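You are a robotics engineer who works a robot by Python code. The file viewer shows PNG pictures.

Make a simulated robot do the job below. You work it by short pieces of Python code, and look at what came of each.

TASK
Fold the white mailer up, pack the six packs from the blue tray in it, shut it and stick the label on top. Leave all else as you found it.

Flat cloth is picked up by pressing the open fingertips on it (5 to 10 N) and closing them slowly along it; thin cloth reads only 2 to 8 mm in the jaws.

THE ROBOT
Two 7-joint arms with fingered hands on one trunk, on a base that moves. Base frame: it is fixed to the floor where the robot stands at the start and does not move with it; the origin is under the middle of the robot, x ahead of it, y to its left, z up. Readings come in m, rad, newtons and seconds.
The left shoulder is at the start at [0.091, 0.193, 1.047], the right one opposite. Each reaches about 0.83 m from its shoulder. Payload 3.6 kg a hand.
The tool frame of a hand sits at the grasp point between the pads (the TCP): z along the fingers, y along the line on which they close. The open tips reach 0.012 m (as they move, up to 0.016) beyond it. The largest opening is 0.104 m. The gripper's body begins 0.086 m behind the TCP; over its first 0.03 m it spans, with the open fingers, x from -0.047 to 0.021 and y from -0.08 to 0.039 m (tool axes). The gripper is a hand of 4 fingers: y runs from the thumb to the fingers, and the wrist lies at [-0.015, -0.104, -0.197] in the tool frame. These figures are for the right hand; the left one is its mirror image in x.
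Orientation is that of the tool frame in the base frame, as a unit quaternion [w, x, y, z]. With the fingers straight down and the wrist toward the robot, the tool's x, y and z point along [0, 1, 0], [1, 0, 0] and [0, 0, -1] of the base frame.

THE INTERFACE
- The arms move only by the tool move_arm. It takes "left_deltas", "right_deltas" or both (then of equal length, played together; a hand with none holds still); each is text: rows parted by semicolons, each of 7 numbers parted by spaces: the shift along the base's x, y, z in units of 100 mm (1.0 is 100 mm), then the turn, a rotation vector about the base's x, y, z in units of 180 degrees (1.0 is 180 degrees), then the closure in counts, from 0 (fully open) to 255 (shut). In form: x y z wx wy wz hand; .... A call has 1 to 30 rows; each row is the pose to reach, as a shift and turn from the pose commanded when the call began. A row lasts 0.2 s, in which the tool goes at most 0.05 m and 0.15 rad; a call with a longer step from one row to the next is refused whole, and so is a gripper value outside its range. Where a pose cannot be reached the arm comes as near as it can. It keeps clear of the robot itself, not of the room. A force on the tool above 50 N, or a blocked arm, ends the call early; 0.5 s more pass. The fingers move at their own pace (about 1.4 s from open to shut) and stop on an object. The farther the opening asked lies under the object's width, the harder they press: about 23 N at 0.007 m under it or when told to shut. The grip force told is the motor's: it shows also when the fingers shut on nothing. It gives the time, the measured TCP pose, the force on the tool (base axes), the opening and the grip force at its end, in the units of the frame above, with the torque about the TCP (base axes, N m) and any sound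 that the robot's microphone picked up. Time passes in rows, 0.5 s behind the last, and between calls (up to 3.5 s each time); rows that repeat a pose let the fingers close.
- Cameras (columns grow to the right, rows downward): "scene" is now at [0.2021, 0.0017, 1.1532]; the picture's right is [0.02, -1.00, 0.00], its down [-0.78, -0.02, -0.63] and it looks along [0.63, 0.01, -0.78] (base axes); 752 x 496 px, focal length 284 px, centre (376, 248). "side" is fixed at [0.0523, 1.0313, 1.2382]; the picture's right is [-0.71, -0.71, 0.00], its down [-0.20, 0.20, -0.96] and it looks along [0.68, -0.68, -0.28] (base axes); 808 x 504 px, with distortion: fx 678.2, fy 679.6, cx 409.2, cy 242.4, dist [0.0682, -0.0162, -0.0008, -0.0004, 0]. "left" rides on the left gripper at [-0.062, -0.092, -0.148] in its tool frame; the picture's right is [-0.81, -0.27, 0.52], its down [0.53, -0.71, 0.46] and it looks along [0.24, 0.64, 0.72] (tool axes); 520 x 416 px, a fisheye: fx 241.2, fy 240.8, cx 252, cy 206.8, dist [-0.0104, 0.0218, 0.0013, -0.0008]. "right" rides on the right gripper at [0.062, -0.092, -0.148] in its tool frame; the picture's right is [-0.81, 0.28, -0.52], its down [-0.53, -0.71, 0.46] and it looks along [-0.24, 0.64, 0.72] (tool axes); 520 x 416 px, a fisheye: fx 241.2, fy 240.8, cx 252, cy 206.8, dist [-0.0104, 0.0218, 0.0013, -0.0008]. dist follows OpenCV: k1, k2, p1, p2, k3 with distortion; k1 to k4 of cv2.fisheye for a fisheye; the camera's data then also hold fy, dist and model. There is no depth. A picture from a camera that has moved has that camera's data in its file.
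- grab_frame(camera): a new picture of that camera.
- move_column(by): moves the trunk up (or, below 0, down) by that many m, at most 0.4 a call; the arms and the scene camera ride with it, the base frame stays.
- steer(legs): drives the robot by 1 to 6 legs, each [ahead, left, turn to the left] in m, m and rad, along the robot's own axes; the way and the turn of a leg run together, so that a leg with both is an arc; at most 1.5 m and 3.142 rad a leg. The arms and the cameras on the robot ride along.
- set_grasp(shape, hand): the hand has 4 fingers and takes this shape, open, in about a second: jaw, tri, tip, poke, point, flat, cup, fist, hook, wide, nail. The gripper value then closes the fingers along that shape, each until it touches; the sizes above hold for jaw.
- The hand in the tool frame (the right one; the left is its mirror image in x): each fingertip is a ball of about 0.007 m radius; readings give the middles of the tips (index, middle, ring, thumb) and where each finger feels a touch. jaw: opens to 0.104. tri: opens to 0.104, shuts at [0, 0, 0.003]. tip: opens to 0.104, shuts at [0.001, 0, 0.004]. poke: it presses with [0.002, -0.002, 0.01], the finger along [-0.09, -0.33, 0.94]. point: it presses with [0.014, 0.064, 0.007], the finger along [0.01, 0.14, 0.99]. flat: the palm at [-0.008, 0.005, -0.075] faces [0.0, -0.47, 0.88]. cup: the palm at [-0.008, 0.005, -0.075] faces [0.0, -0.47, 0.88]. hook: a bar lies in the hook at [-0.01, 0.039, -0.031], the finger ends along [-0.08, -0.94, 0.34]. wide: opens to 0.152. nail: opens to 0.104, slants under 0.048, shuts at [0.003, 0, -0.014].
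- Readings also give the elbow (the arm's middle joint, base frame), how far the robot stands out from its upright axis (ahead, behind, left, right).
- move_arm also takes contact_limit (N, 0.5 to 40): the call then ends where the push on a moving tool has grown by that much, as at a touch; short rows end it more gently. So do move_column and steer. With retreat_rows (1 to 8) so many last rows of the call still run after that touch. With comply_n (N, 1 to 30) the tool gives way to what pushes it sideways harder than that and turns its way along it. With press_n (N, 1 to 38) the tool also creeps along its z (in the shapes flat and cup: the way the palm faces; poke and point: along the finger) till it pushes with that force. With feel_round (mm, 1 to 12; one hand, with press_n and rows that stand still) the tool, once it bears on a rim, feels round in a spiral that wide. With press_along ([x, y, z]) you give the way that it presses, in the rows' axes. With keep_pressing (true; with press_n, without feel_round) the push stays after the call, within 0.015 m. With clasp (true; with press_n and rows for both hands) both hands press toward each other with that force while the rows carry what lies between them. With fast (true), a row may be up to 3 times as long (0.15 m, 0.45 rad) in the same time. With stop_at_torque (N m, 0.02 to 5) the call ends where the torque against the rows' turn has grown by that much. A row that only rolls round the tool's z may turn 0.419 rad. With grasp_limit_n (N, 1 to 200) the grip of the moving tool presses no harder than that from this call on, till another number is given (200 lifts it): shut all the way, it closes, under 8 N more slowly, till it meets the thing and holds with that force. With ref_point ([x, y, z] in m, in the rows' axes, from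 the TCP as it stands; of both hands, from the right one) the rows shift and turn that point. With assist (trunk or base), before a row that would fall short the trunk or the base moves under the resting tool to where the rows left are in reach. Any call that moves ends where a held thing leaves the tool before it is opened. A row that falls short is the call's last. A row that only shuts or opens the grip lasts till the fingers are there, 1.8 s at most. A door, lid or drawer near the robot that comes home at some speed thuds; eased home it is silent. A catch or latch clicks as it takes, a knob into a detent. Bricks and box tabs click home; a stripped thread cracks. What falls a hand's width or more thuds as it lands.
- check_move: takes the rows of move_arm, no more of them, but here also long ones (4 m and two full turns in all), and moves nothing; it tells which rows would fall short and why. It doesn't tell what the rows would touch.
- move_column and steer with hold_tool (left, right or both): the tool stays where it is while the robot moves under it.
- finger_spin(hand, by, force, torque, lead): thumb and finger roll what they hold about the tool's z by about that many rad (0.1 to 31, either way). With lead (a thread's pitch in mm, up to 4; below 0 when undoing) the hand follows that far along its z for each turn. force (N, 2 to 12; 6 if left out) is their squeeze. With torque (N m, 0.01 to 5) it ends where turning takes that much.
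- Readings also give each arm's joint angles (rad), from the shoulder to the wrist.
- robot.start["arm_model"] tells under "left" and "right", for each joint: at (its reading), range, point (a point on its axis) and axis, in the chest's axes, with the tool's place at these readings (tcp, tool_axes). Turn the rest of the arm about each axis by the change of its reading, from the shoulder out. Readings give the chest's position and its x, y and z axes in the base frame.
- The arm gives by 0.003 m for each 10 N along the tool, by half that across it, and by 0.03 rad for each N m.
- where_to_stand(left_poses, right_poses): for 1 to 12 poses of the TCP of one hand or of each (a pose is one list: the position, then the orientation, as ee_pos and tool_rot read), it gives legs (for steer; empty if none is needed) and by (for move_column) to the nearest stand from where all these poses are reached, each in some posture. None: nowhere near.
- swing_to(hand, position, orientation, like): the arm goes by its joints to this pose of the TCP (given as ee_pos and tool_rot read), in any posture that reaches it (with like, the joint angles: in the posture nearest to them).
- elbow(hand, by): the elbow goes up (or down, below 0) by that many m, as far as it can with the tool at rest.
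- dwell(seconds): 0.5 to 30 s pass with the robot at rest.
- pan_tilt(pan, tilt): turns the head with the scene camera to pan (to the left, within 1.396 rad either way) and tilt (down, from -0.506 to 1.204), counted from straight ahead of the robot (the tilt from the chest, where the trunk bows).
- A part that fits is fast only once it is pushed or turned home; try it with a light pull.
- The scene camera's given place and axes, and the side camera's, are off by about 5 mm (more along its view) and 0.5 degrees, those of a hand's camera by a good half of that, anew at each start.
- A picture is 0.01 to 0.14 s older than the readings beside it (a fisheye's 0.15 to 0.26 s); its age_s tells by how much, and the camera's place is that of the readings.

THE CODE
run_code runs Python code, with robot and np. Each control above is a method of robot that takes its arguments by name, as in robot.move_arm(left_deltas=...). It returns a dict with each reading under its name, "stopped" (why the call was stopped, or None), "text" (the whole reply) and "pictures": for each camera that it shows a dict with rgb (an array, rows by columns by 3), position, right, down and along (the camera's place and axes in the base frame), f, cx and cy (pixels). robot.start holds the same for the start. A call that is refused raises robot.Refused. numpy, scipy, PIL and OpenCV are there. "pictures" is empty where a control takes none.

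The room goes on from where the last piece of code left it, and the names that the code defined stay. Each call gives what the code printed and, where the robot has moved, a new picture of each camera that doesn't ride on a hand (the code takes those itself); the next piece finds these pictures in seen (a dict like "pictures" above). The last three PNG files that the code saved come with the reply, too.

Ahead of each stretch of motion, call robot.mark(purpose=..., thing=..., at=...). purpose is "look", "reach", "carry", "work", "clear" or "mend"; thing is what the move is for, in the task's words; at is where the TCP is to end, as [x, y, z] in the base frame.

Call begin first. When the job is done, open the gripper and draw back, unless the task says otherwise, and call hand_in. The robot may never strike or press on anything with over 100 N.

Request:
begin()

```text
The code runs in /workdir/runs/start0.
time: 0.0
left_ee_pos: [0.4659, 0.251, 1.0611]
left_tool_rot: [-0.001, 0.707, 0.707, 0.0]
left_contact_force: [-0.1, -0.1, 0.5]
left_wrist_torque: [0.01, -0.01, -0.01]
left_width: 0.1035
left_gripper_force: 0.1
left_shape: jaw
left_fingertips: [[-0.0062, 0.0578, 0.0022], [0.011, 0.0593, 0.0038], [0.0282, 0.06, -0.0006], [0.0003, -0.0602, 0.0015]]
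left_joint angles: [2.058, 0.995, -0.583, 2.094, 1.353, -2.011, 0.848]
left_elbow: [0.2774, 0.4467, 1.0489]
right_ee_pos: [0.4567, -0.1434, 1.0551]
right_tool_rot: [-0.001, 0.707, 0.707, 0.0]
right_contact_force: [0.3, 0.3, -0.2]
right_wrist_torque: [-0.01, -0.01, 0.0]
right_width: 0.1037
right_gripper_force: 0.1
right_shape: jaw
right_fingertips: [[0.0059, 0.0584, 0.0032], [-0.0103, 0.0584, 0.0036], [-0.0287, 0.0591, -0.0005], [-0.0007, -0.0588, 0.0021]]
right_joint angles: [2.283, 0.773, -0.88, 2.162, -1.758, 2.011, -1.93]
right_elbow: [0.3269, -0.3937, 1.0886]
trunk travel left (down, up): [-0.275, 0.261]
robot x, y, heading: [0.0017, 0.0018, -0.002]
stands out: [0.542, 0.288, 0.524, 0.469]
chest position: [0.0754, 0.0005, 1.0591]
chest axes: [[0.8142, 0.0, -0.5806], [0.0, 1.0, 0.0], [0.5806, 0.0, 0.8142]]
head pan, tilt: [0.023, 0.888]
at 0 s; pictures: scene, side
```

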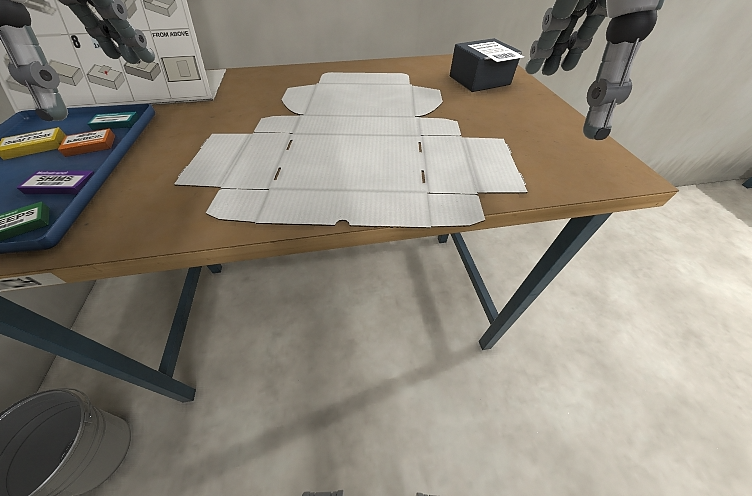

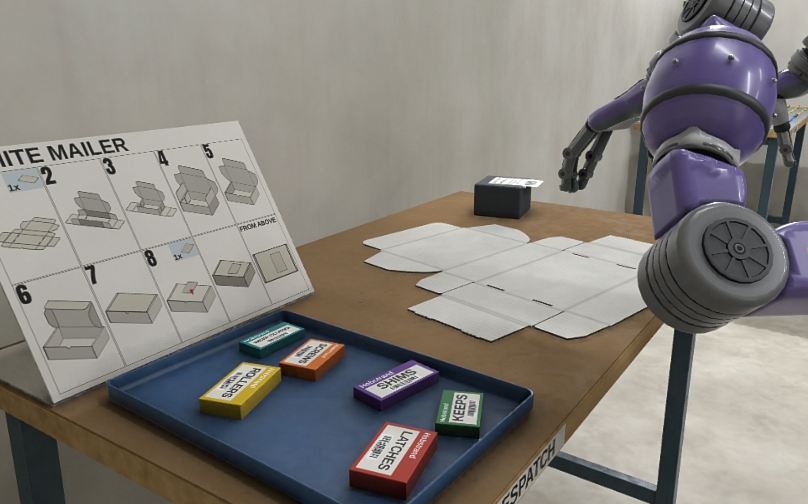

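```python
import cv2, os, json
from PIL import Image
print(robot.start.keys())
print(robot.start['arm_model'])
print({k:(v if k!='rgb' else v.shape) for k,v in robot.start['pictures']['scene'].items()})
print({k:(v if k!='rgb' else v.shape) for k,v in robot.start['pictures']['side'].items()})
P={}
for c in ['scene','side','left','right']:
    r=robot.grab_frame(camera=c)
    P[c]=r['pictures'][c]
    print(c,{k:(v if k!='rgb' else v.shape) for k,v in P[c].items()})
def up(im,box,s,name):
    x0,y0,x1,y1=box
    o=cv2.resize(im[y0:y1,x0:x1],None,fx=s,fy=s,interpolation=cv2.INTER_CUBIC)
    Image.fromarray(o).save(name); return o
up(P['side']['rgb'],(0,110,330,410),4,'a.png')
up(P['left']['rgb'],(0,0,520,416),2,'b.png')
up(P['right']['rgb'],(0,0,520,416),2,'c.png')
```

```text
dict_keys(['stopped', 'text', 'time', 'left_ee_pos', 'left_tool_rot', 'left_contact_force', 'left_wrist_torque', 'left_width', 'left_gripper_force', 'left_shape', 'left_fingertips', 'left_joint angles', 'left_elbow', 'right_ee_pos', 'right_tool_rot', 'right_contact_force', 'right_wrist_torque', 'right_width', 'right_gripper_force', 'right_shape', 'right_fingertips', 'right_joint angles', 'right_elbow', 'trunk travel left (down, up)', 'robot x, y, heading', 'stands out', 'chest position', 'chest axes', 'head pan, tilt', 'pictures', 'arm_model'])
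{'left': {'at': [2.05827, 0.99501, -0.58346, 2.09422, 1.3528, -2.0101, 0.84875], 'range': [[-1.15192, 2.96706], [-0.40143, 2.56563], [-2.56563, 2.56563], [0.03491, 2.51327], [-2.86234, 2.86234], [-2.00713, 2.00713], [-3.00197, 3.00197]], 'point': [[0.02, 0.1246, 0.0], [0.02, 0.1926, 0.0], [0.065, 0.2711, 0.0239], [0.1706, 0.4455, 0.1074], [0.1623, 0.3998, 0.1921], [0.1181, 0.2668, 0.3289], [0.1706, 0.2668, 0.3124]], 'axis': [[0.0, -1.0, 0.0], [-0.4683, 0.0, 0.8836], [-0.4811, -0.8387, -0.255], [0.8765, -0.4544, -0.159], [0.2254, 0.6791, -0.6985], [-0.2257, -0.6611, -0.7156], [-0.9536, -0.0001, 0.301]], 'slides': [False, False, False, False, False, False, False], 'tcp': [0.3177, 0.2518, 0.2289], 'tool_axes': [[-0.0002, 1.0, -0.0002], [0.8143, 0.0002, 0.5805], [0.5805, 0.0, -0.8143]]}, 'right': {'at': [2.28272, 0.77266, -0.8793, 2.16194, -1.75702, 2.00992, -1.93068], 'range': [[-1.15192, 2.96706], [-0.40143, 2.56563], [-2.56563, 2.56563], [0.03491, 2.51327], [-2.86234, 2.86234], [-2.00713, 2.00713], [-3.00197, 3.00197]], 'point': [[0.02, -0.1246, 0.0], [0.02, -0.1926, 0.0], [0.0708, -0.2579, 0.0438], [0.1889, -0.3943, 0.1703], [0.1733, -0.3242, 0.2349], [0.1126, -0.1583, 0.3195], [0.1651, -0.1583, 0.303]], 'axis': [[0.0, -1.0, 0.0], [0.6532, 0.0, -0.7572], [0.5422, -0.698, 0.4678], [-0.8402, -0.4566, 0.2925], [-0.31, 0.847, 0.4318], [-0.2817, 0.352, -0.8926], [0.9537, 0.0004, -0.3008]], 'slides': [False, False, False, False, False, False, False], 'tcp': [0.3122, -0.1432, 0.2196], 'tool_axes': [[-0.0004, 1.0, -0.0001], [0.8142, 0.0004, 0.5806], [0.5806, 0.0002, -0.8142]]}}
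{'position': array([0.2021, 0.0017, 1.1532]), 'right': array([ 0.0222, -0.9998,  0.    ]), 'down': array([-0.7758, -0.0172, -0.6307]), 'along': array([ 0.6306,  0.014 , -0.776 ]), 'f': 283.6, 'cx': 376.0, 'cy': 248.0, 'age_s': 0.019, 'rgb': (496, 752, 3)}
{'position': array([0.0523, 1.0313, 1.2382]), 'right': array([-0.7073, -0.7069,  0.    ]), 'down': array([-0.1982,  0.1983, -0.9599]), 'along': array([ 0.6786, -0.6789, -0.2803]), 'f': 678.2, 'cx': 409.2, 'cy': 242.4, 'fy': 679.6, 'dist': array([ 0.0682, -0.0162, -0.0008, -0.0004,  0.    ]), 'model': 'radial', 'age_s': 0.045, 'rgb': (504, 808, 3)}
scene {'position': array([0.2021, 0.0017, 1.1532]), 'right': array([ 0.0222, -0.9998,  0.    ]), 'down': array([-0.7758, -0.0172, -0.6307]), 'along': array([ 0.6306,  0.014 , -0.776 ]), 'f': 283.6, 'cx': 376.0, 'cy': 248.0, 'age_s': 0.019, 'rgb': (496, 752, 3)}
side {'position': array([0.0523, 1.0313, 1.2382]), 'right': array([-0.7073, -0.7069,  0.    ]), 'down': array([-0.1982,  0.1983, -0.9599]), 'along': array([ 0.6786, -0.6789, -0.2803]), 'f': 678.2, 'cx': 409.2, 'cy': 242.4, 'fy': 679.6, 'dist': array([ 0.0682, -0.0162, -0.0008, -0.0004,  0.    ]), 'model': 'radial', 'age_s': 0.045, 'rgb': (504, 808, 3)}
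left {'position': array([0.375 , 0.1889, 1.2103]), 'right': array([-0.2757, -0.8106, -0.5167]), 'down': array([-0.7131,  0.5329, -0.4555]), 'along': array([ 0.6445,  0.2428, -0.7249]), 'f': 241.2, 'cx': 252.0, 'cy': 206.8, 'fy': 240.8, 'dist': array([-0.0104,  0.0218,  0.0013, -0.0008]), 'model': 'fisheye', 'age_s': 0.221, 'rgb': (416, 520, 3)}
right {'position': array([ 0.3635, -0.0817,  1.2035]), 'right': array([ 0.2746, -0.8107,  0.517 ]), 'down': array([-0.7134, -0.5323, -0.4558]), 'along': array([ 0.6447, -0.2436, -0.7245]), 'f': 241.2, 'cx': 252.0, 'cy': 206.8, 'fy': 240.8, 'dist': array([-0.0104,  0.0218,  0.0013, -0.0008]), 'model': 'fisheye', 'age_s': 0.253, 'rgb': (416, 520, 3)}
at 0 s; pictures: a.png, b.png, c.png
```

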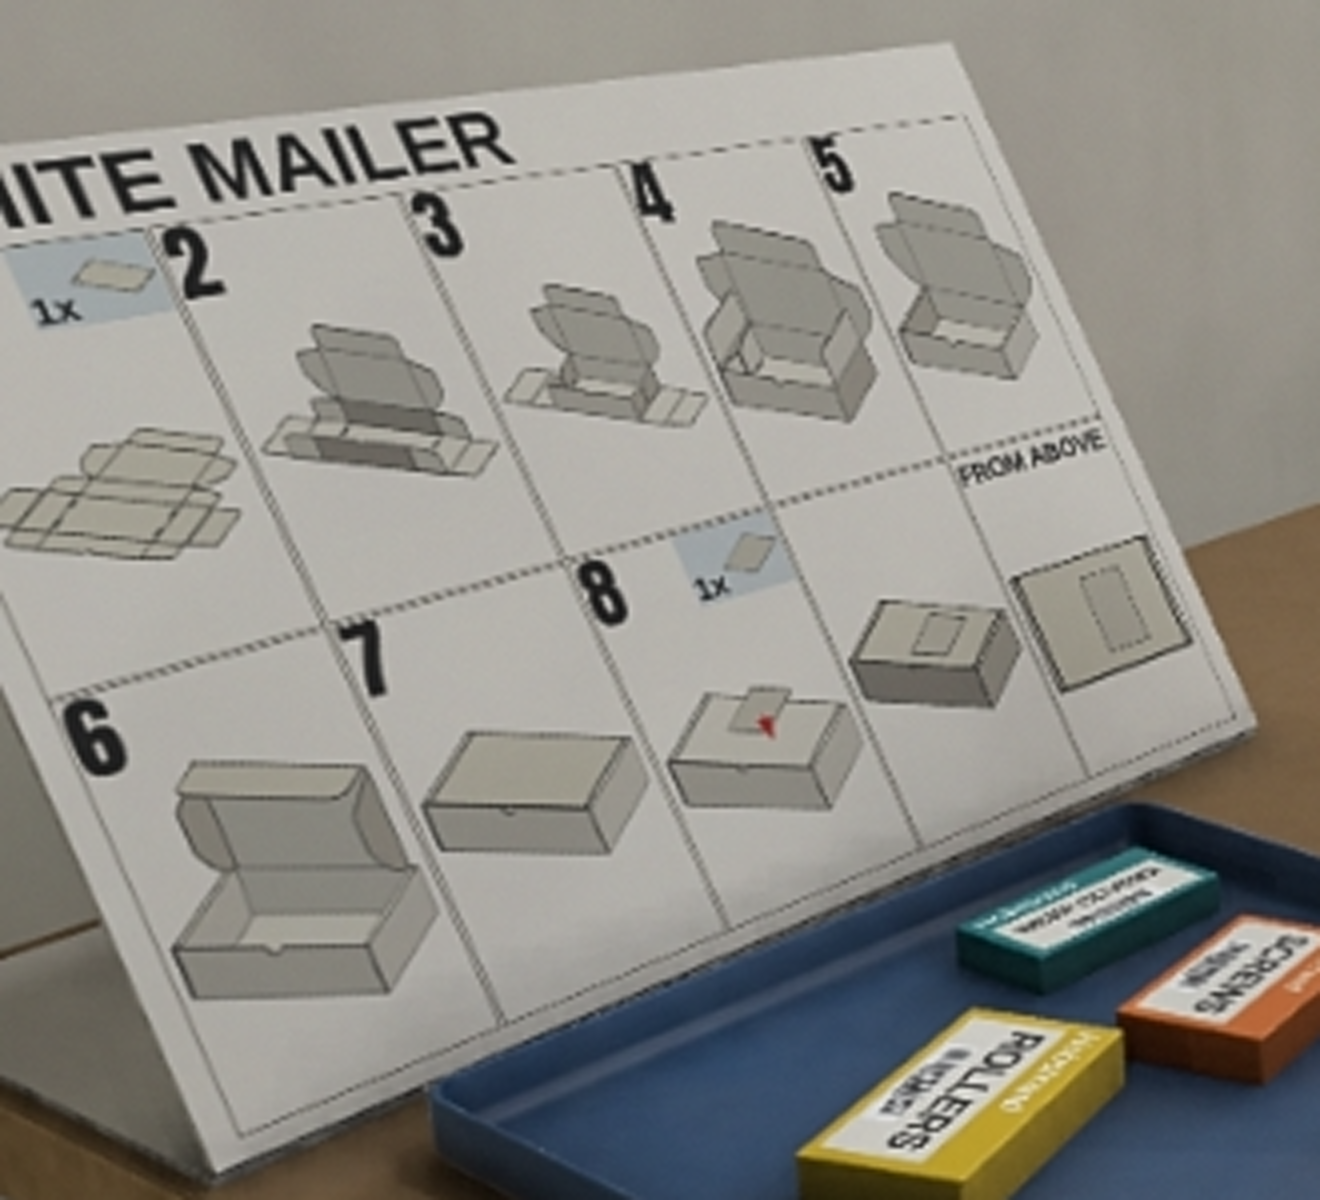

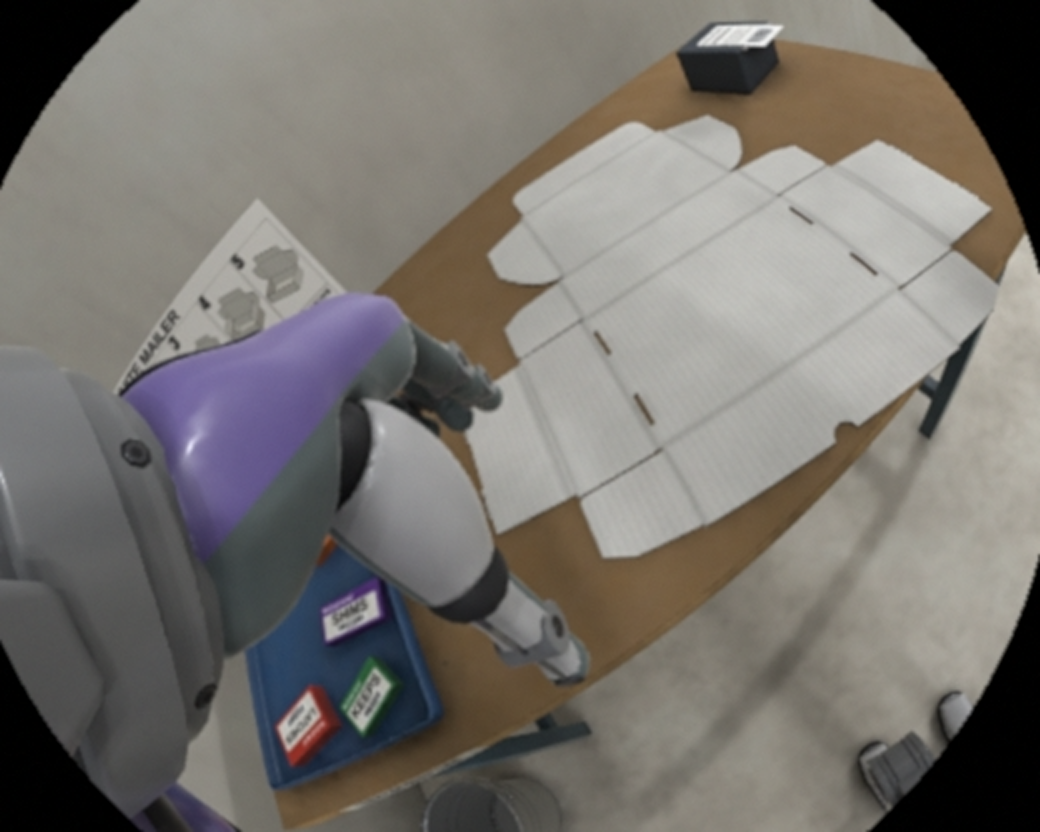

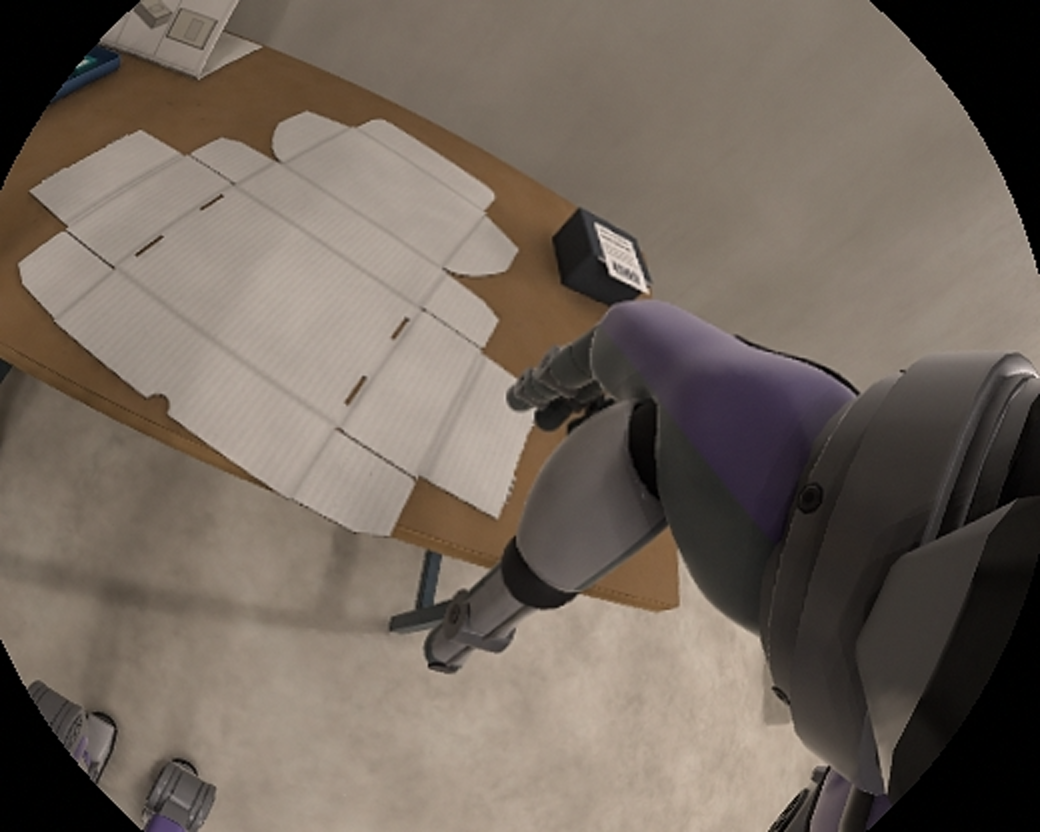

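```python
lib = r'''
import numpy as np, cv2
from PIL import Image
from scipy.spatial.transform import Rotation as Rot
def camR(c): return np.stack([c['right'],c['down'],c['along']],1)
def camK(c): return np.array([[c['f'],0,c['cx']],[0,c.get('fy',c['f']),c['cy']],[0,0,1.]])
def proj(c,X):
    X=np.atleast_2d(np.array(X,float)); Y=(X-c['position'])@camR(c)
    m=c.get('model'); K=camK(c)
    if m=='fisheye':
        r=np.hypot(Y[:,0],Y[:,1]); th=np.arctan2(r,Y[:,2]); k=c['dist']
        td=th*(1+k[0]*th**2+k[1]*th**4+k[2]*th**6+k[3]*th**8)
        xy=Y[:,:2]*(td/np.maximum(r,1e-12))[:,None]
    else:
        xy=Y[:,:2]/Y[:,2:]
        if m=='radial':
            k1,k2,p1,p2,k3=c['dist']; x,y=xy.T; r2=x*x+y*y; s=1+k1*r2+k2*r2**2+k3*r2**3
            xy=np.stack([x*s+2*p1*x*y+p2*(r2+2*x*x),y*s+p1*(r2+2*y*y)+2*p2*x*y],1)
    return xy*[K[0,0],K[1,1]]+[K[0,2],K[1,2]]
def ray(c,uv):
    uv=np.atleast_2d(np.array(uv,float)); K=camK(c); m=c.get('model')
    xy=(uv-[K[0,2],K[1,2]])/[K[0,0],K[1,1]]
    if m=='fisheye':
        td=np.linalg.norm(xy,axis=1); th=td.copy(); k=c['dist']
        for i in range(30): th=td/(1+k[0]*th**2+k[1]*th**4+k[2]*th**6+k[3]*th**8)
        d=np.c_[xy/np.maximum(td,1e-12)[:,None]*np.sin(th)[:,None],np.cos(th)]
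    else:
        if m=='radial': xy=cv2.undistortPoints(uv[:,None,:],K,np.array(c['dist']))[:,0,:]
        d=np.c_[xy,np.ones(len(xy))]
    d=d@camR(c).T
    return d/np.linalg.norm(d,axis=1)[:,None]
def onz(c,uv,z):
    d=ray(c,uv); t=(z-c['position'][2])/d[:,2]; return c['position']+d*t[:,None]
def onplane(c,uv,p,n):
    d=ray(c,uv); n=np.array(n,float); t=((np.array(p)-c['position'])@n)/(d@n); return c['position']+d*t[:,None]
def tri(obs):
    A=np.zeros((3,3)); b=np.zeros(3)
    for c,uv in obs:
        d=ray(c,uv)[0]; M=np.eye(3)-np.outer(d,d); A+=M; b+=M@c['position']
    X=np.linalg.solve(A,b)
    return X,[np.round(proj(c,X)[0]-uv,1) for c,uv in obs]
def up(im,box,s,name=None,grid=0,gain=None):
    x0,y0,x1,y1=box
    o=cv2.resize(np.ascontiguousarray(im[y0:y1,x0:x1]),None,fx=s,fy=s,interpolation=cv2.INTER_CUBIC)
    if gain: o=np.clip((o.astype(float)-gain[0])*255/(gain[1]-gain[0]),0,255).astype(np.uint8)
    if grid:
        for x in range((x0//grid+1)*grid,x1,grid):
            X=int((x-x0+.5)*s); cv2.line(o,(X,0),(X,8),(255,0,0),1); cv2.putText(o,str(x),(X-12,20),0,.4,(255,0,0),1)
        for y in range((y0//grid+1)*grid,y1,grid):
            Y=int((y-y0+.5)*s); cv2.line(o,(0,Y),(8,Y),(255,0,0),1); cv2.putText(o,str(y),(10,Y+4),0,.4,(255,0,0),1)
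    if name: Image.fromarray(o).save(name)
    return o
def ortho(c,z,xr,yr,res=0.0006,name=None,grid=0.05,gain=None):
    xs=np.arange(xr[1],xr[0],-res); ys=np.arange(yr[1],yr[0],-res)
    Xg,Yg=np.meshgrid(xs,ys,indexing='ij')
    uv=proj(c,np.c_[Xg.ravel(),Yg.ravel(),np.full(Xg.size,z)]).reshape(len(xs),len(ys),2).astype(np.float32)
    o=cv2.remap(c['rgb'],uv[...,0],uv[...,1],cv2.INTER_CUBIC)
    if gain: o=np.clip((o.astype(float)-gain[0])*255/(gain[1]-gain[0]),0,255).astype(np.uint8)
    if grid:
        for x in np.arange(np.ceil(xr[0]/grid)*grid,xr[1],grid):
            r=int(round((xr[1]-x)/res)); cv2.putText(o,'%.2f'%x,(2,r+4),0,.4,(255,0,0),1)
            for y in np.arange(np.ceil(yr[0]/grid)*grid,yr[1],grid):
                cc=int(round((yr[1]-y)/res)); cv2.drawMarker(o,(cc,r),(255,0,0),0,7,1)
        for y in np.arange(np.ceil(yr[0]/grid)*grid,yr[1],grid):
            cc=int(round((yr[1]-y)/res)); cv2.putText(o,'%.2f'%y,(cc-14,12),0,.4,(255,0,0),1)
    if name: Image.fromarray(o).save(name)
    return o
'''
open('lib.py','w').write(lib); exec(lib)
np.set_printoptions(precision=4,suppress=True,linewidth=160)
def avg(cam,n=6):
    ims=[]
    for i in range(n):
        c=robot.grab_frame(camera=cam)['pictures'][cam]; ims.append(c['rgb'].astype(float))
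    c=dict(c); c['rgb']=np.mean(ims,0).round().astype(np.uint8); return c
P0={c:avg(c,4) for c in ['scene','side','left','right']}
up(P0['scene']['rgb'],(160,25,550,240),4,'a.png',20)
up(P0['side']['rgb'],(350,160,680,360),5,'b.png',20)
up(P0['right']['rgb'],(0,30,340,290),4,'c.png',20)
```

```text
at 0 s; pictures: a.png, b.png, c.png
```

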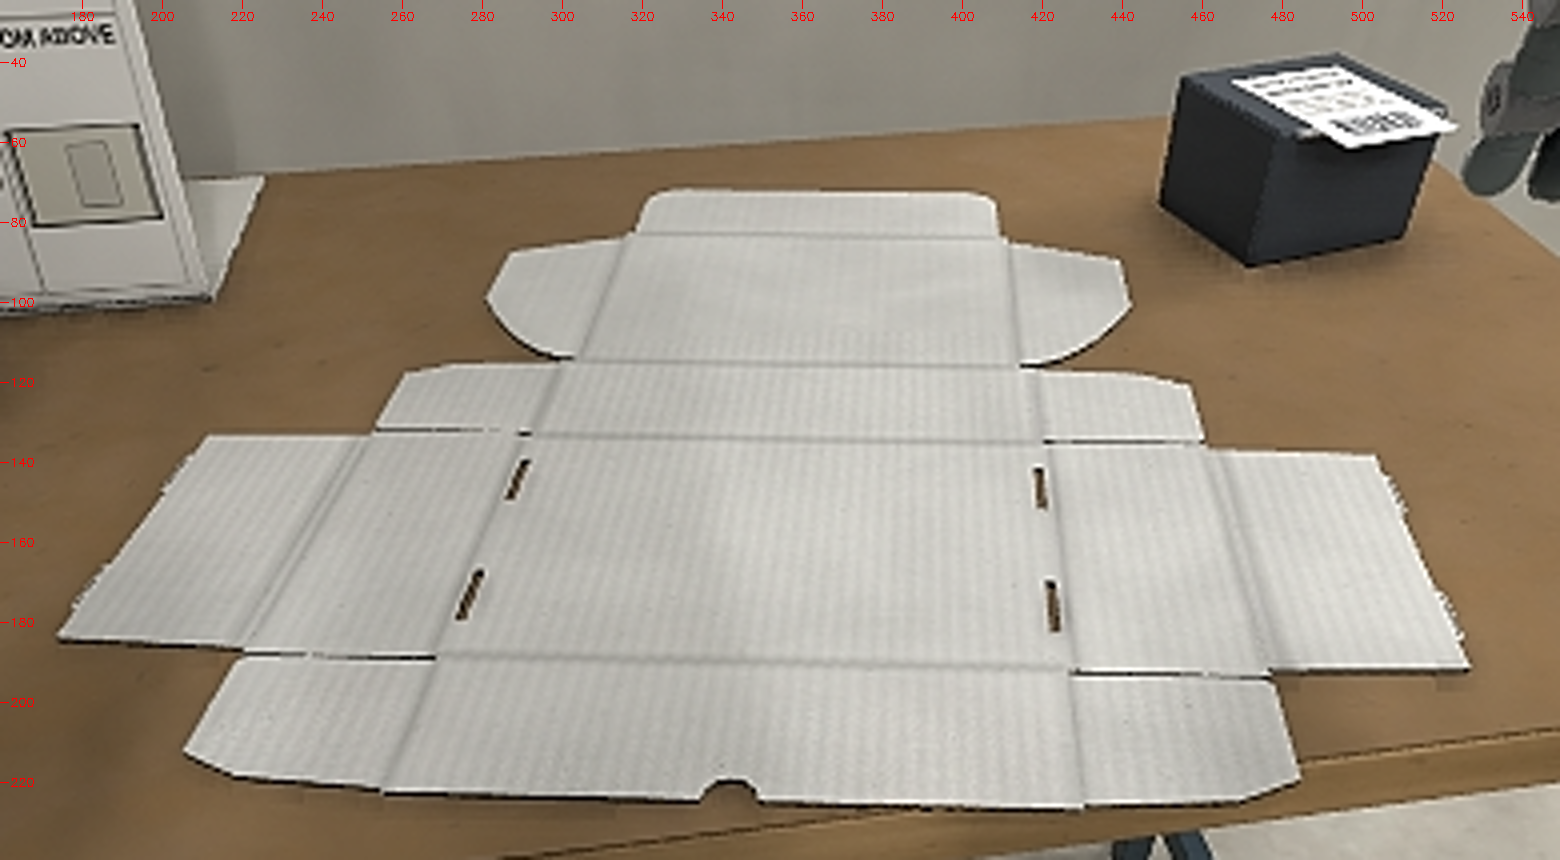

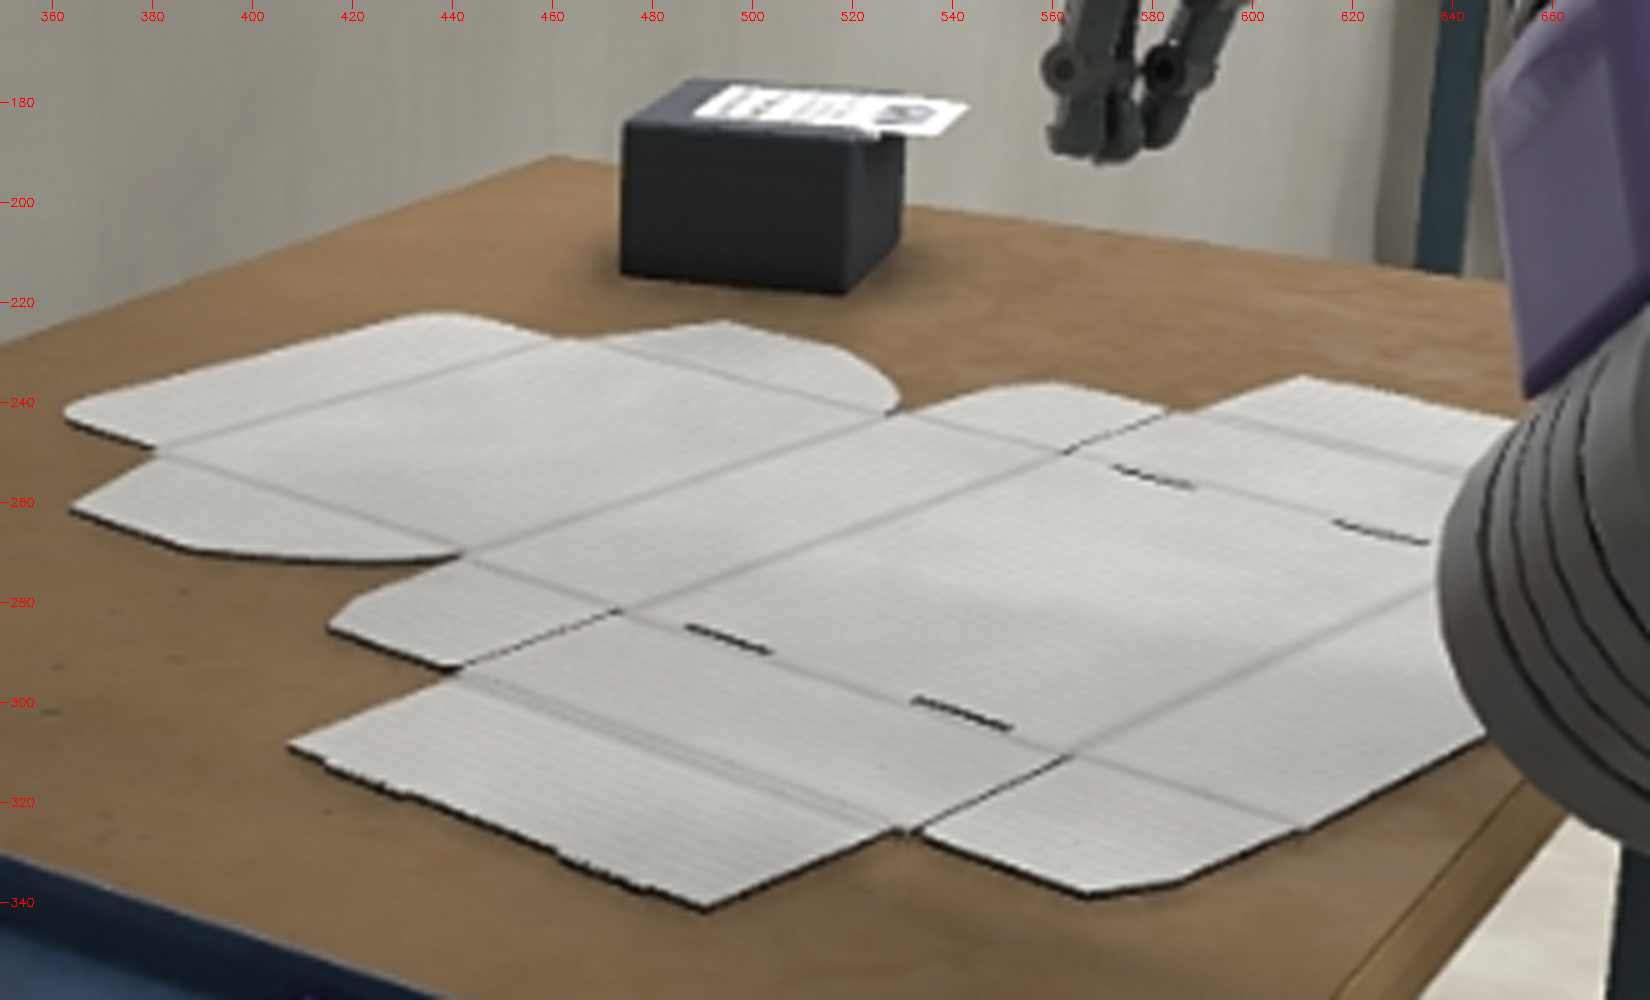

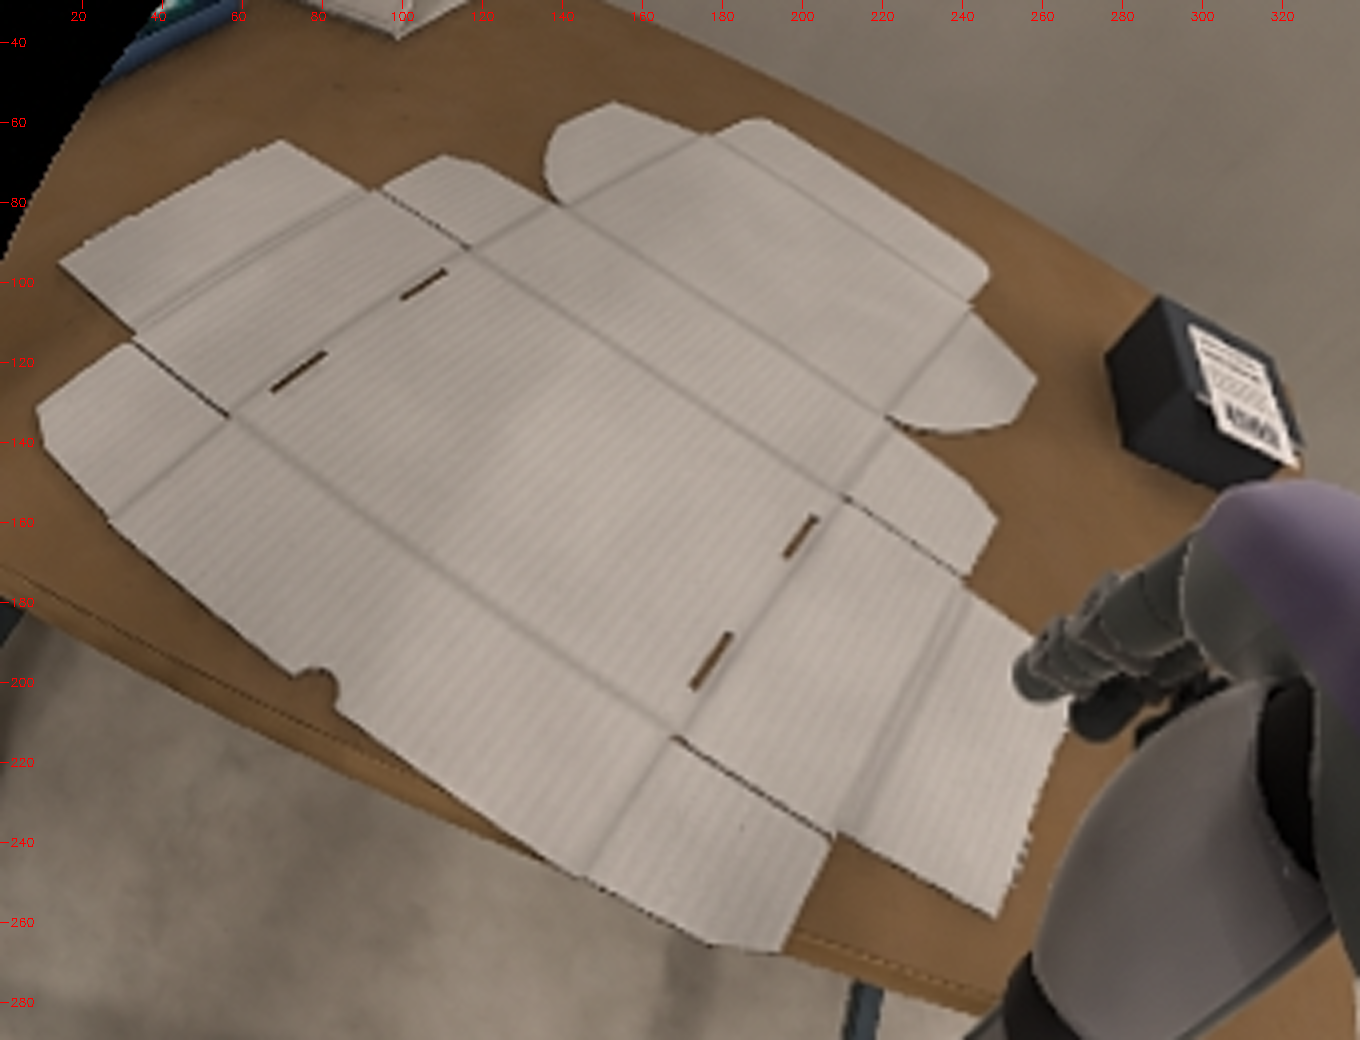

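```python
sl={'scene':[(289.0,144.25),(277,173.25),(419.5,146.25),(422.75,176)],
'side':[(495.1,287.3),(541.7,302.3),(580.3,254.9),(625.7,265.9)],
'right':[(105.25,100.75),(74.25,122.5),(199.75,163.75),(177.5,194.75)],
'left':[(300.5,170.5),(321.5,204),(400,107),(431,131.5)]}
for i in range(4):
    X,e=tri([(P0[c],sl[c][i]) for c in sl]); print(X,e)
    X,e=tri([(P0[c],sl[c][i]) for c in ['left','right']]); print('   ',X,e)
```

```text
[0.6998 0.1841 0.8534] [array([-1.5,  0.3]), array([-0.7, -0.6]), array([ 0.8, -0.2]), array([1.4, 0.2])]
    [0.7008 0.1862 0.8527] [array([0.4, 0.6]), array([ 0.4, -0.6])]
[0.6083 0.1851 0.8528] [array([-1.5,  0.5]), array([-1. , -0.8]), array([0.4, 0.3]), array([ 1.2, -0.4])]
    [0.6095 0.1873 0.8515] [array([0.1, 0.1]), array([ 0.1, -0.1])]
[ 0.6938 -0.0679  0.8558] [array([-1.2,  0.5]), array([-0.3, -0.9]), array([1.2, 0.1]), array([0.5, 0.8])]
    [ 0.6913 -0.0659  0.859 ] [array([0.4, 0.6]), array([ 0.4, -0.6])]
[ 0.602  -0.0665  0.8558] [array([-1.4,  0.5]), array([-0.8, -1. ]), array([1. , 0.6]), array([0.7, 0.5])]
    [ 0.6014 -0.0645  0.8581] [array([0.3, 0.4]), array([ 0.3, -0.4])]
at 0 s; pictures: none, as the robot has not moved
```

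```python
ortho(P0['scene'],0.854,(0.42,1.10),(-0.36,0.42),0.0006,'a.png',gain=(60,240))
ortho(P0['right'],0.854,(0.42,1.10),(-0.36,0.42),0.0006,'b.png',gain=(40,210))
ortho(P0['side'],0.854,(0.35,1.15),(-0.36,0.85),0.0008,'c.png')
```

```text
at 0 s; pictures: a.png, b.png, c.png
```

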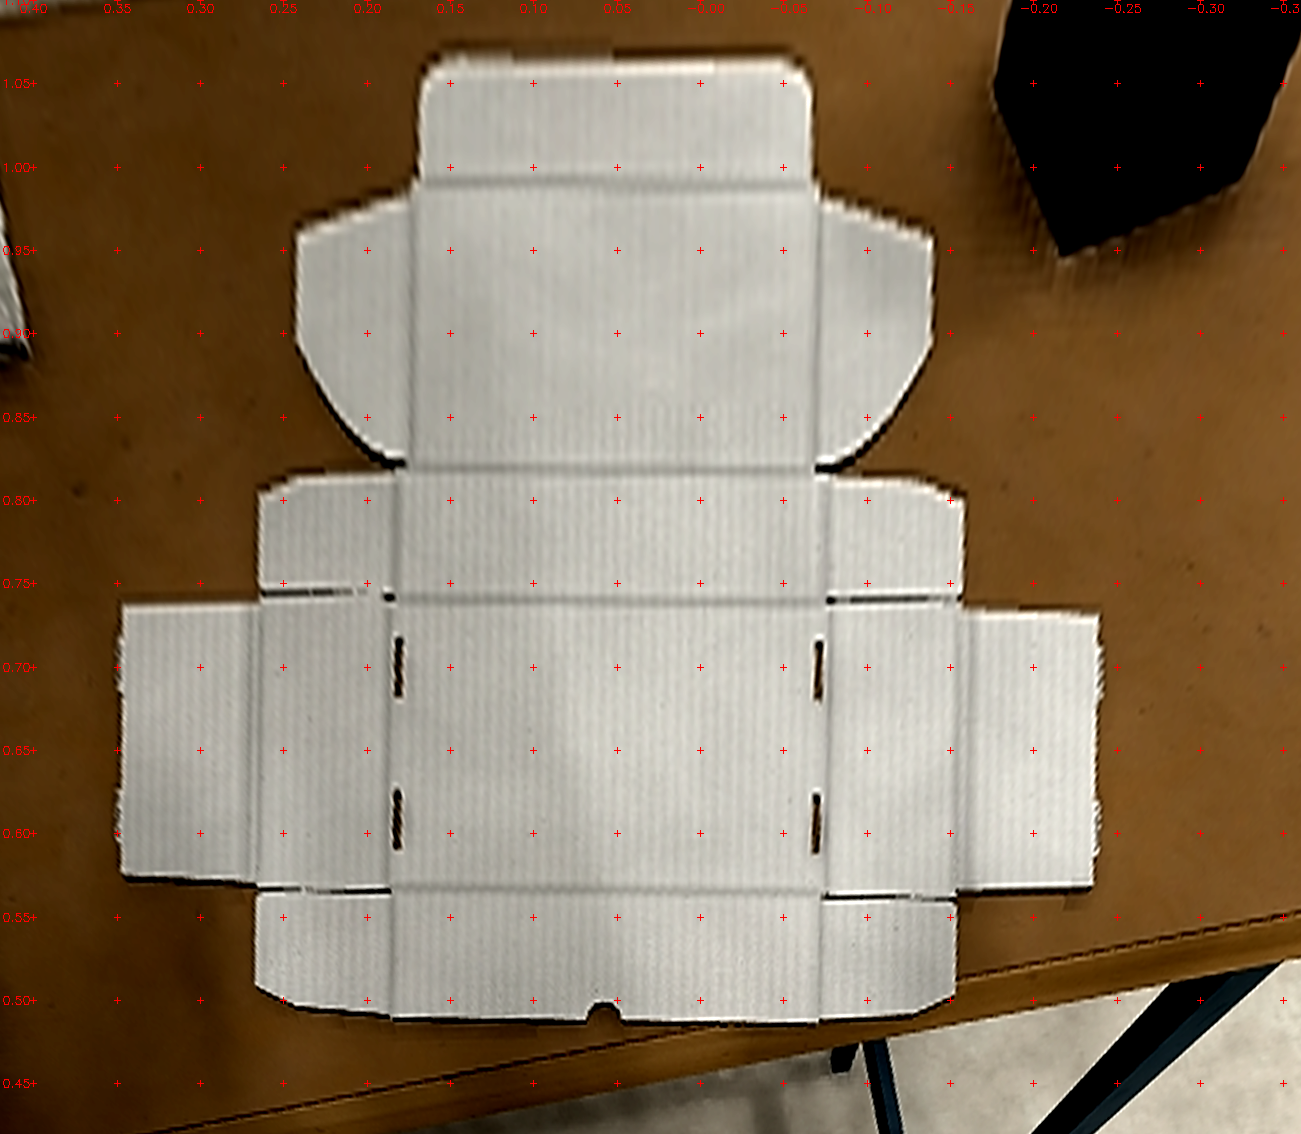

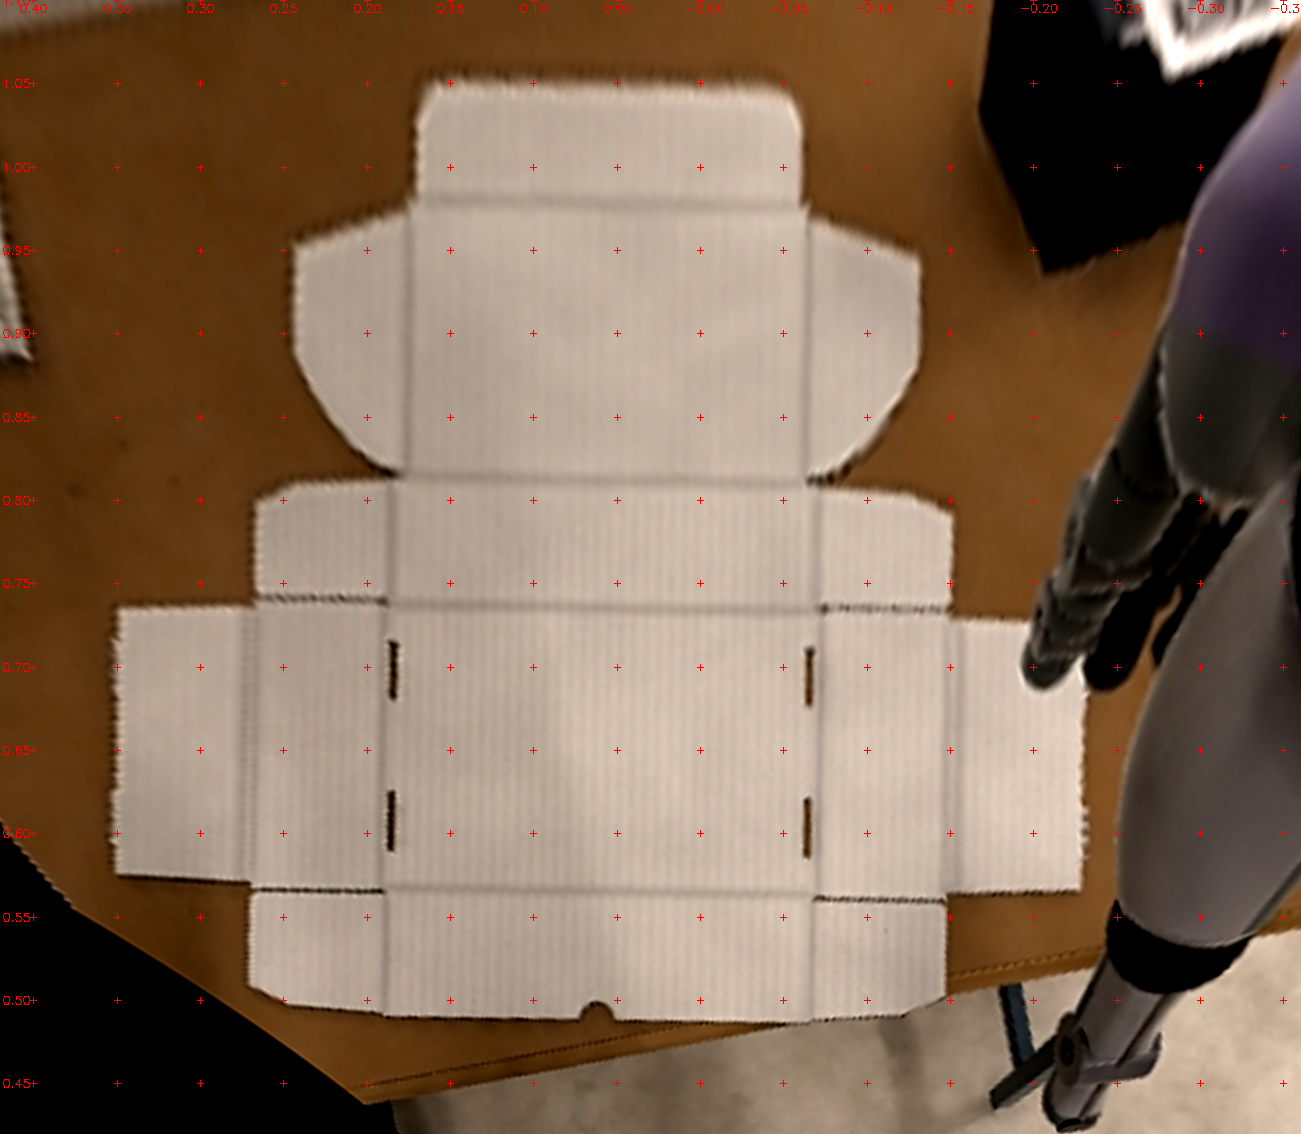

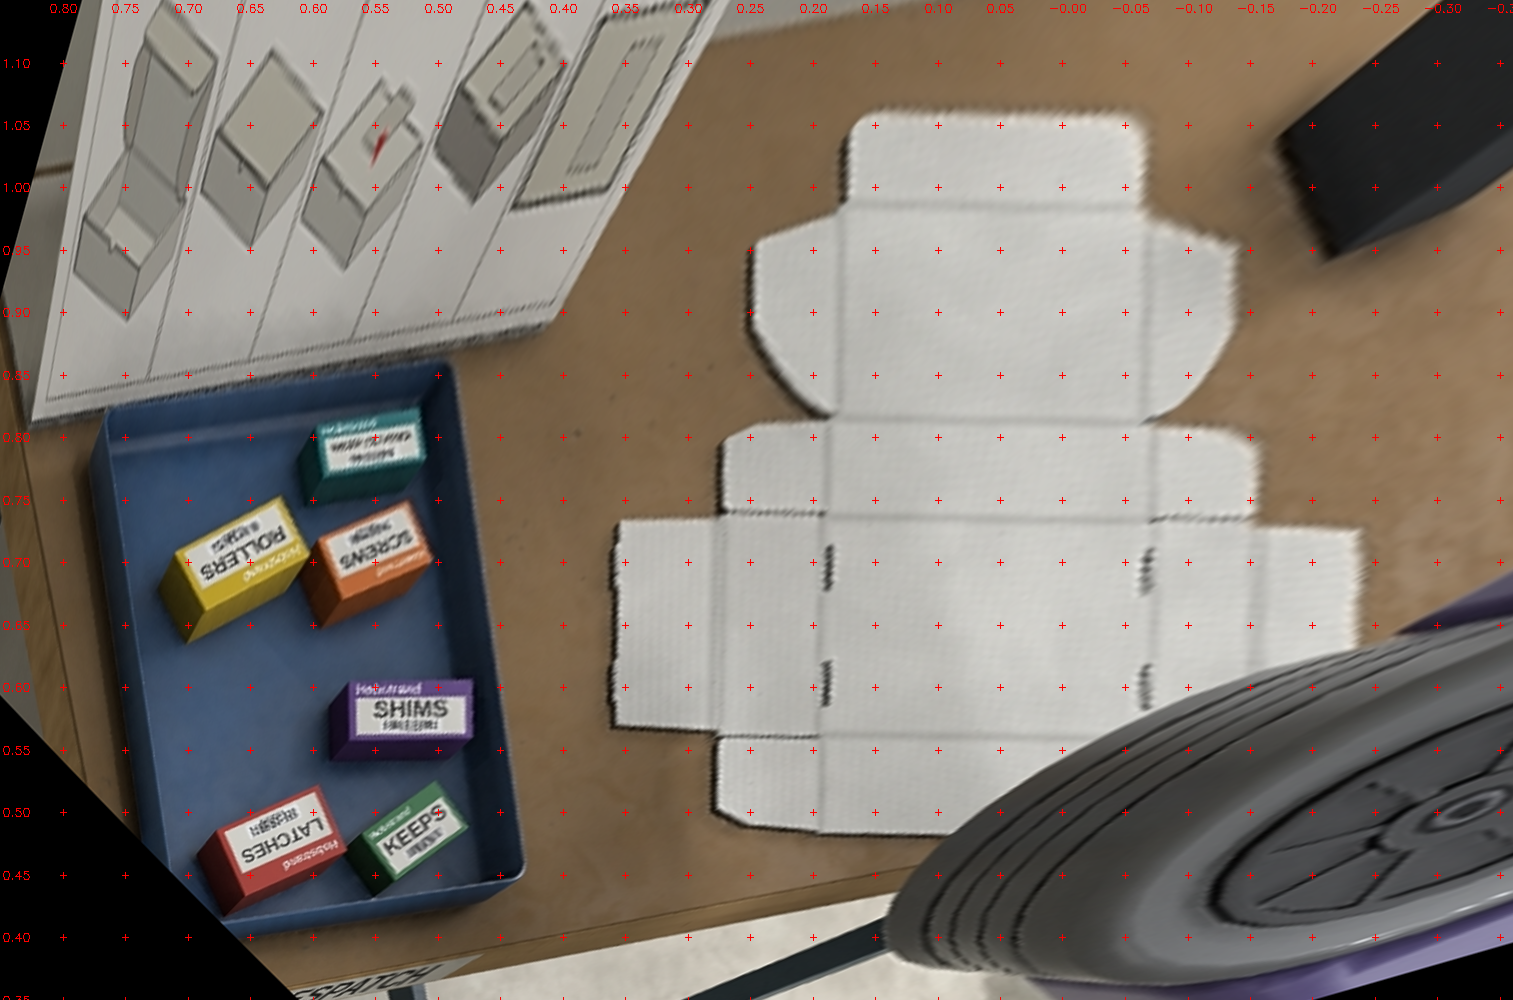

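```python
up(P0['scene']['rgb'],(500,0,690,150),7,'a.png',20,gain=(0,170))
up(P0['scene']['rgb'],(0,0,190,150),7,'b.png',20,gain=(0,170))
up(P0['side']['rgb'],(530,0,808,340),4,'c.png',20,gain=(0,190))
```

```text
at 0 s; pictures: a.png, b.png, c.png
```

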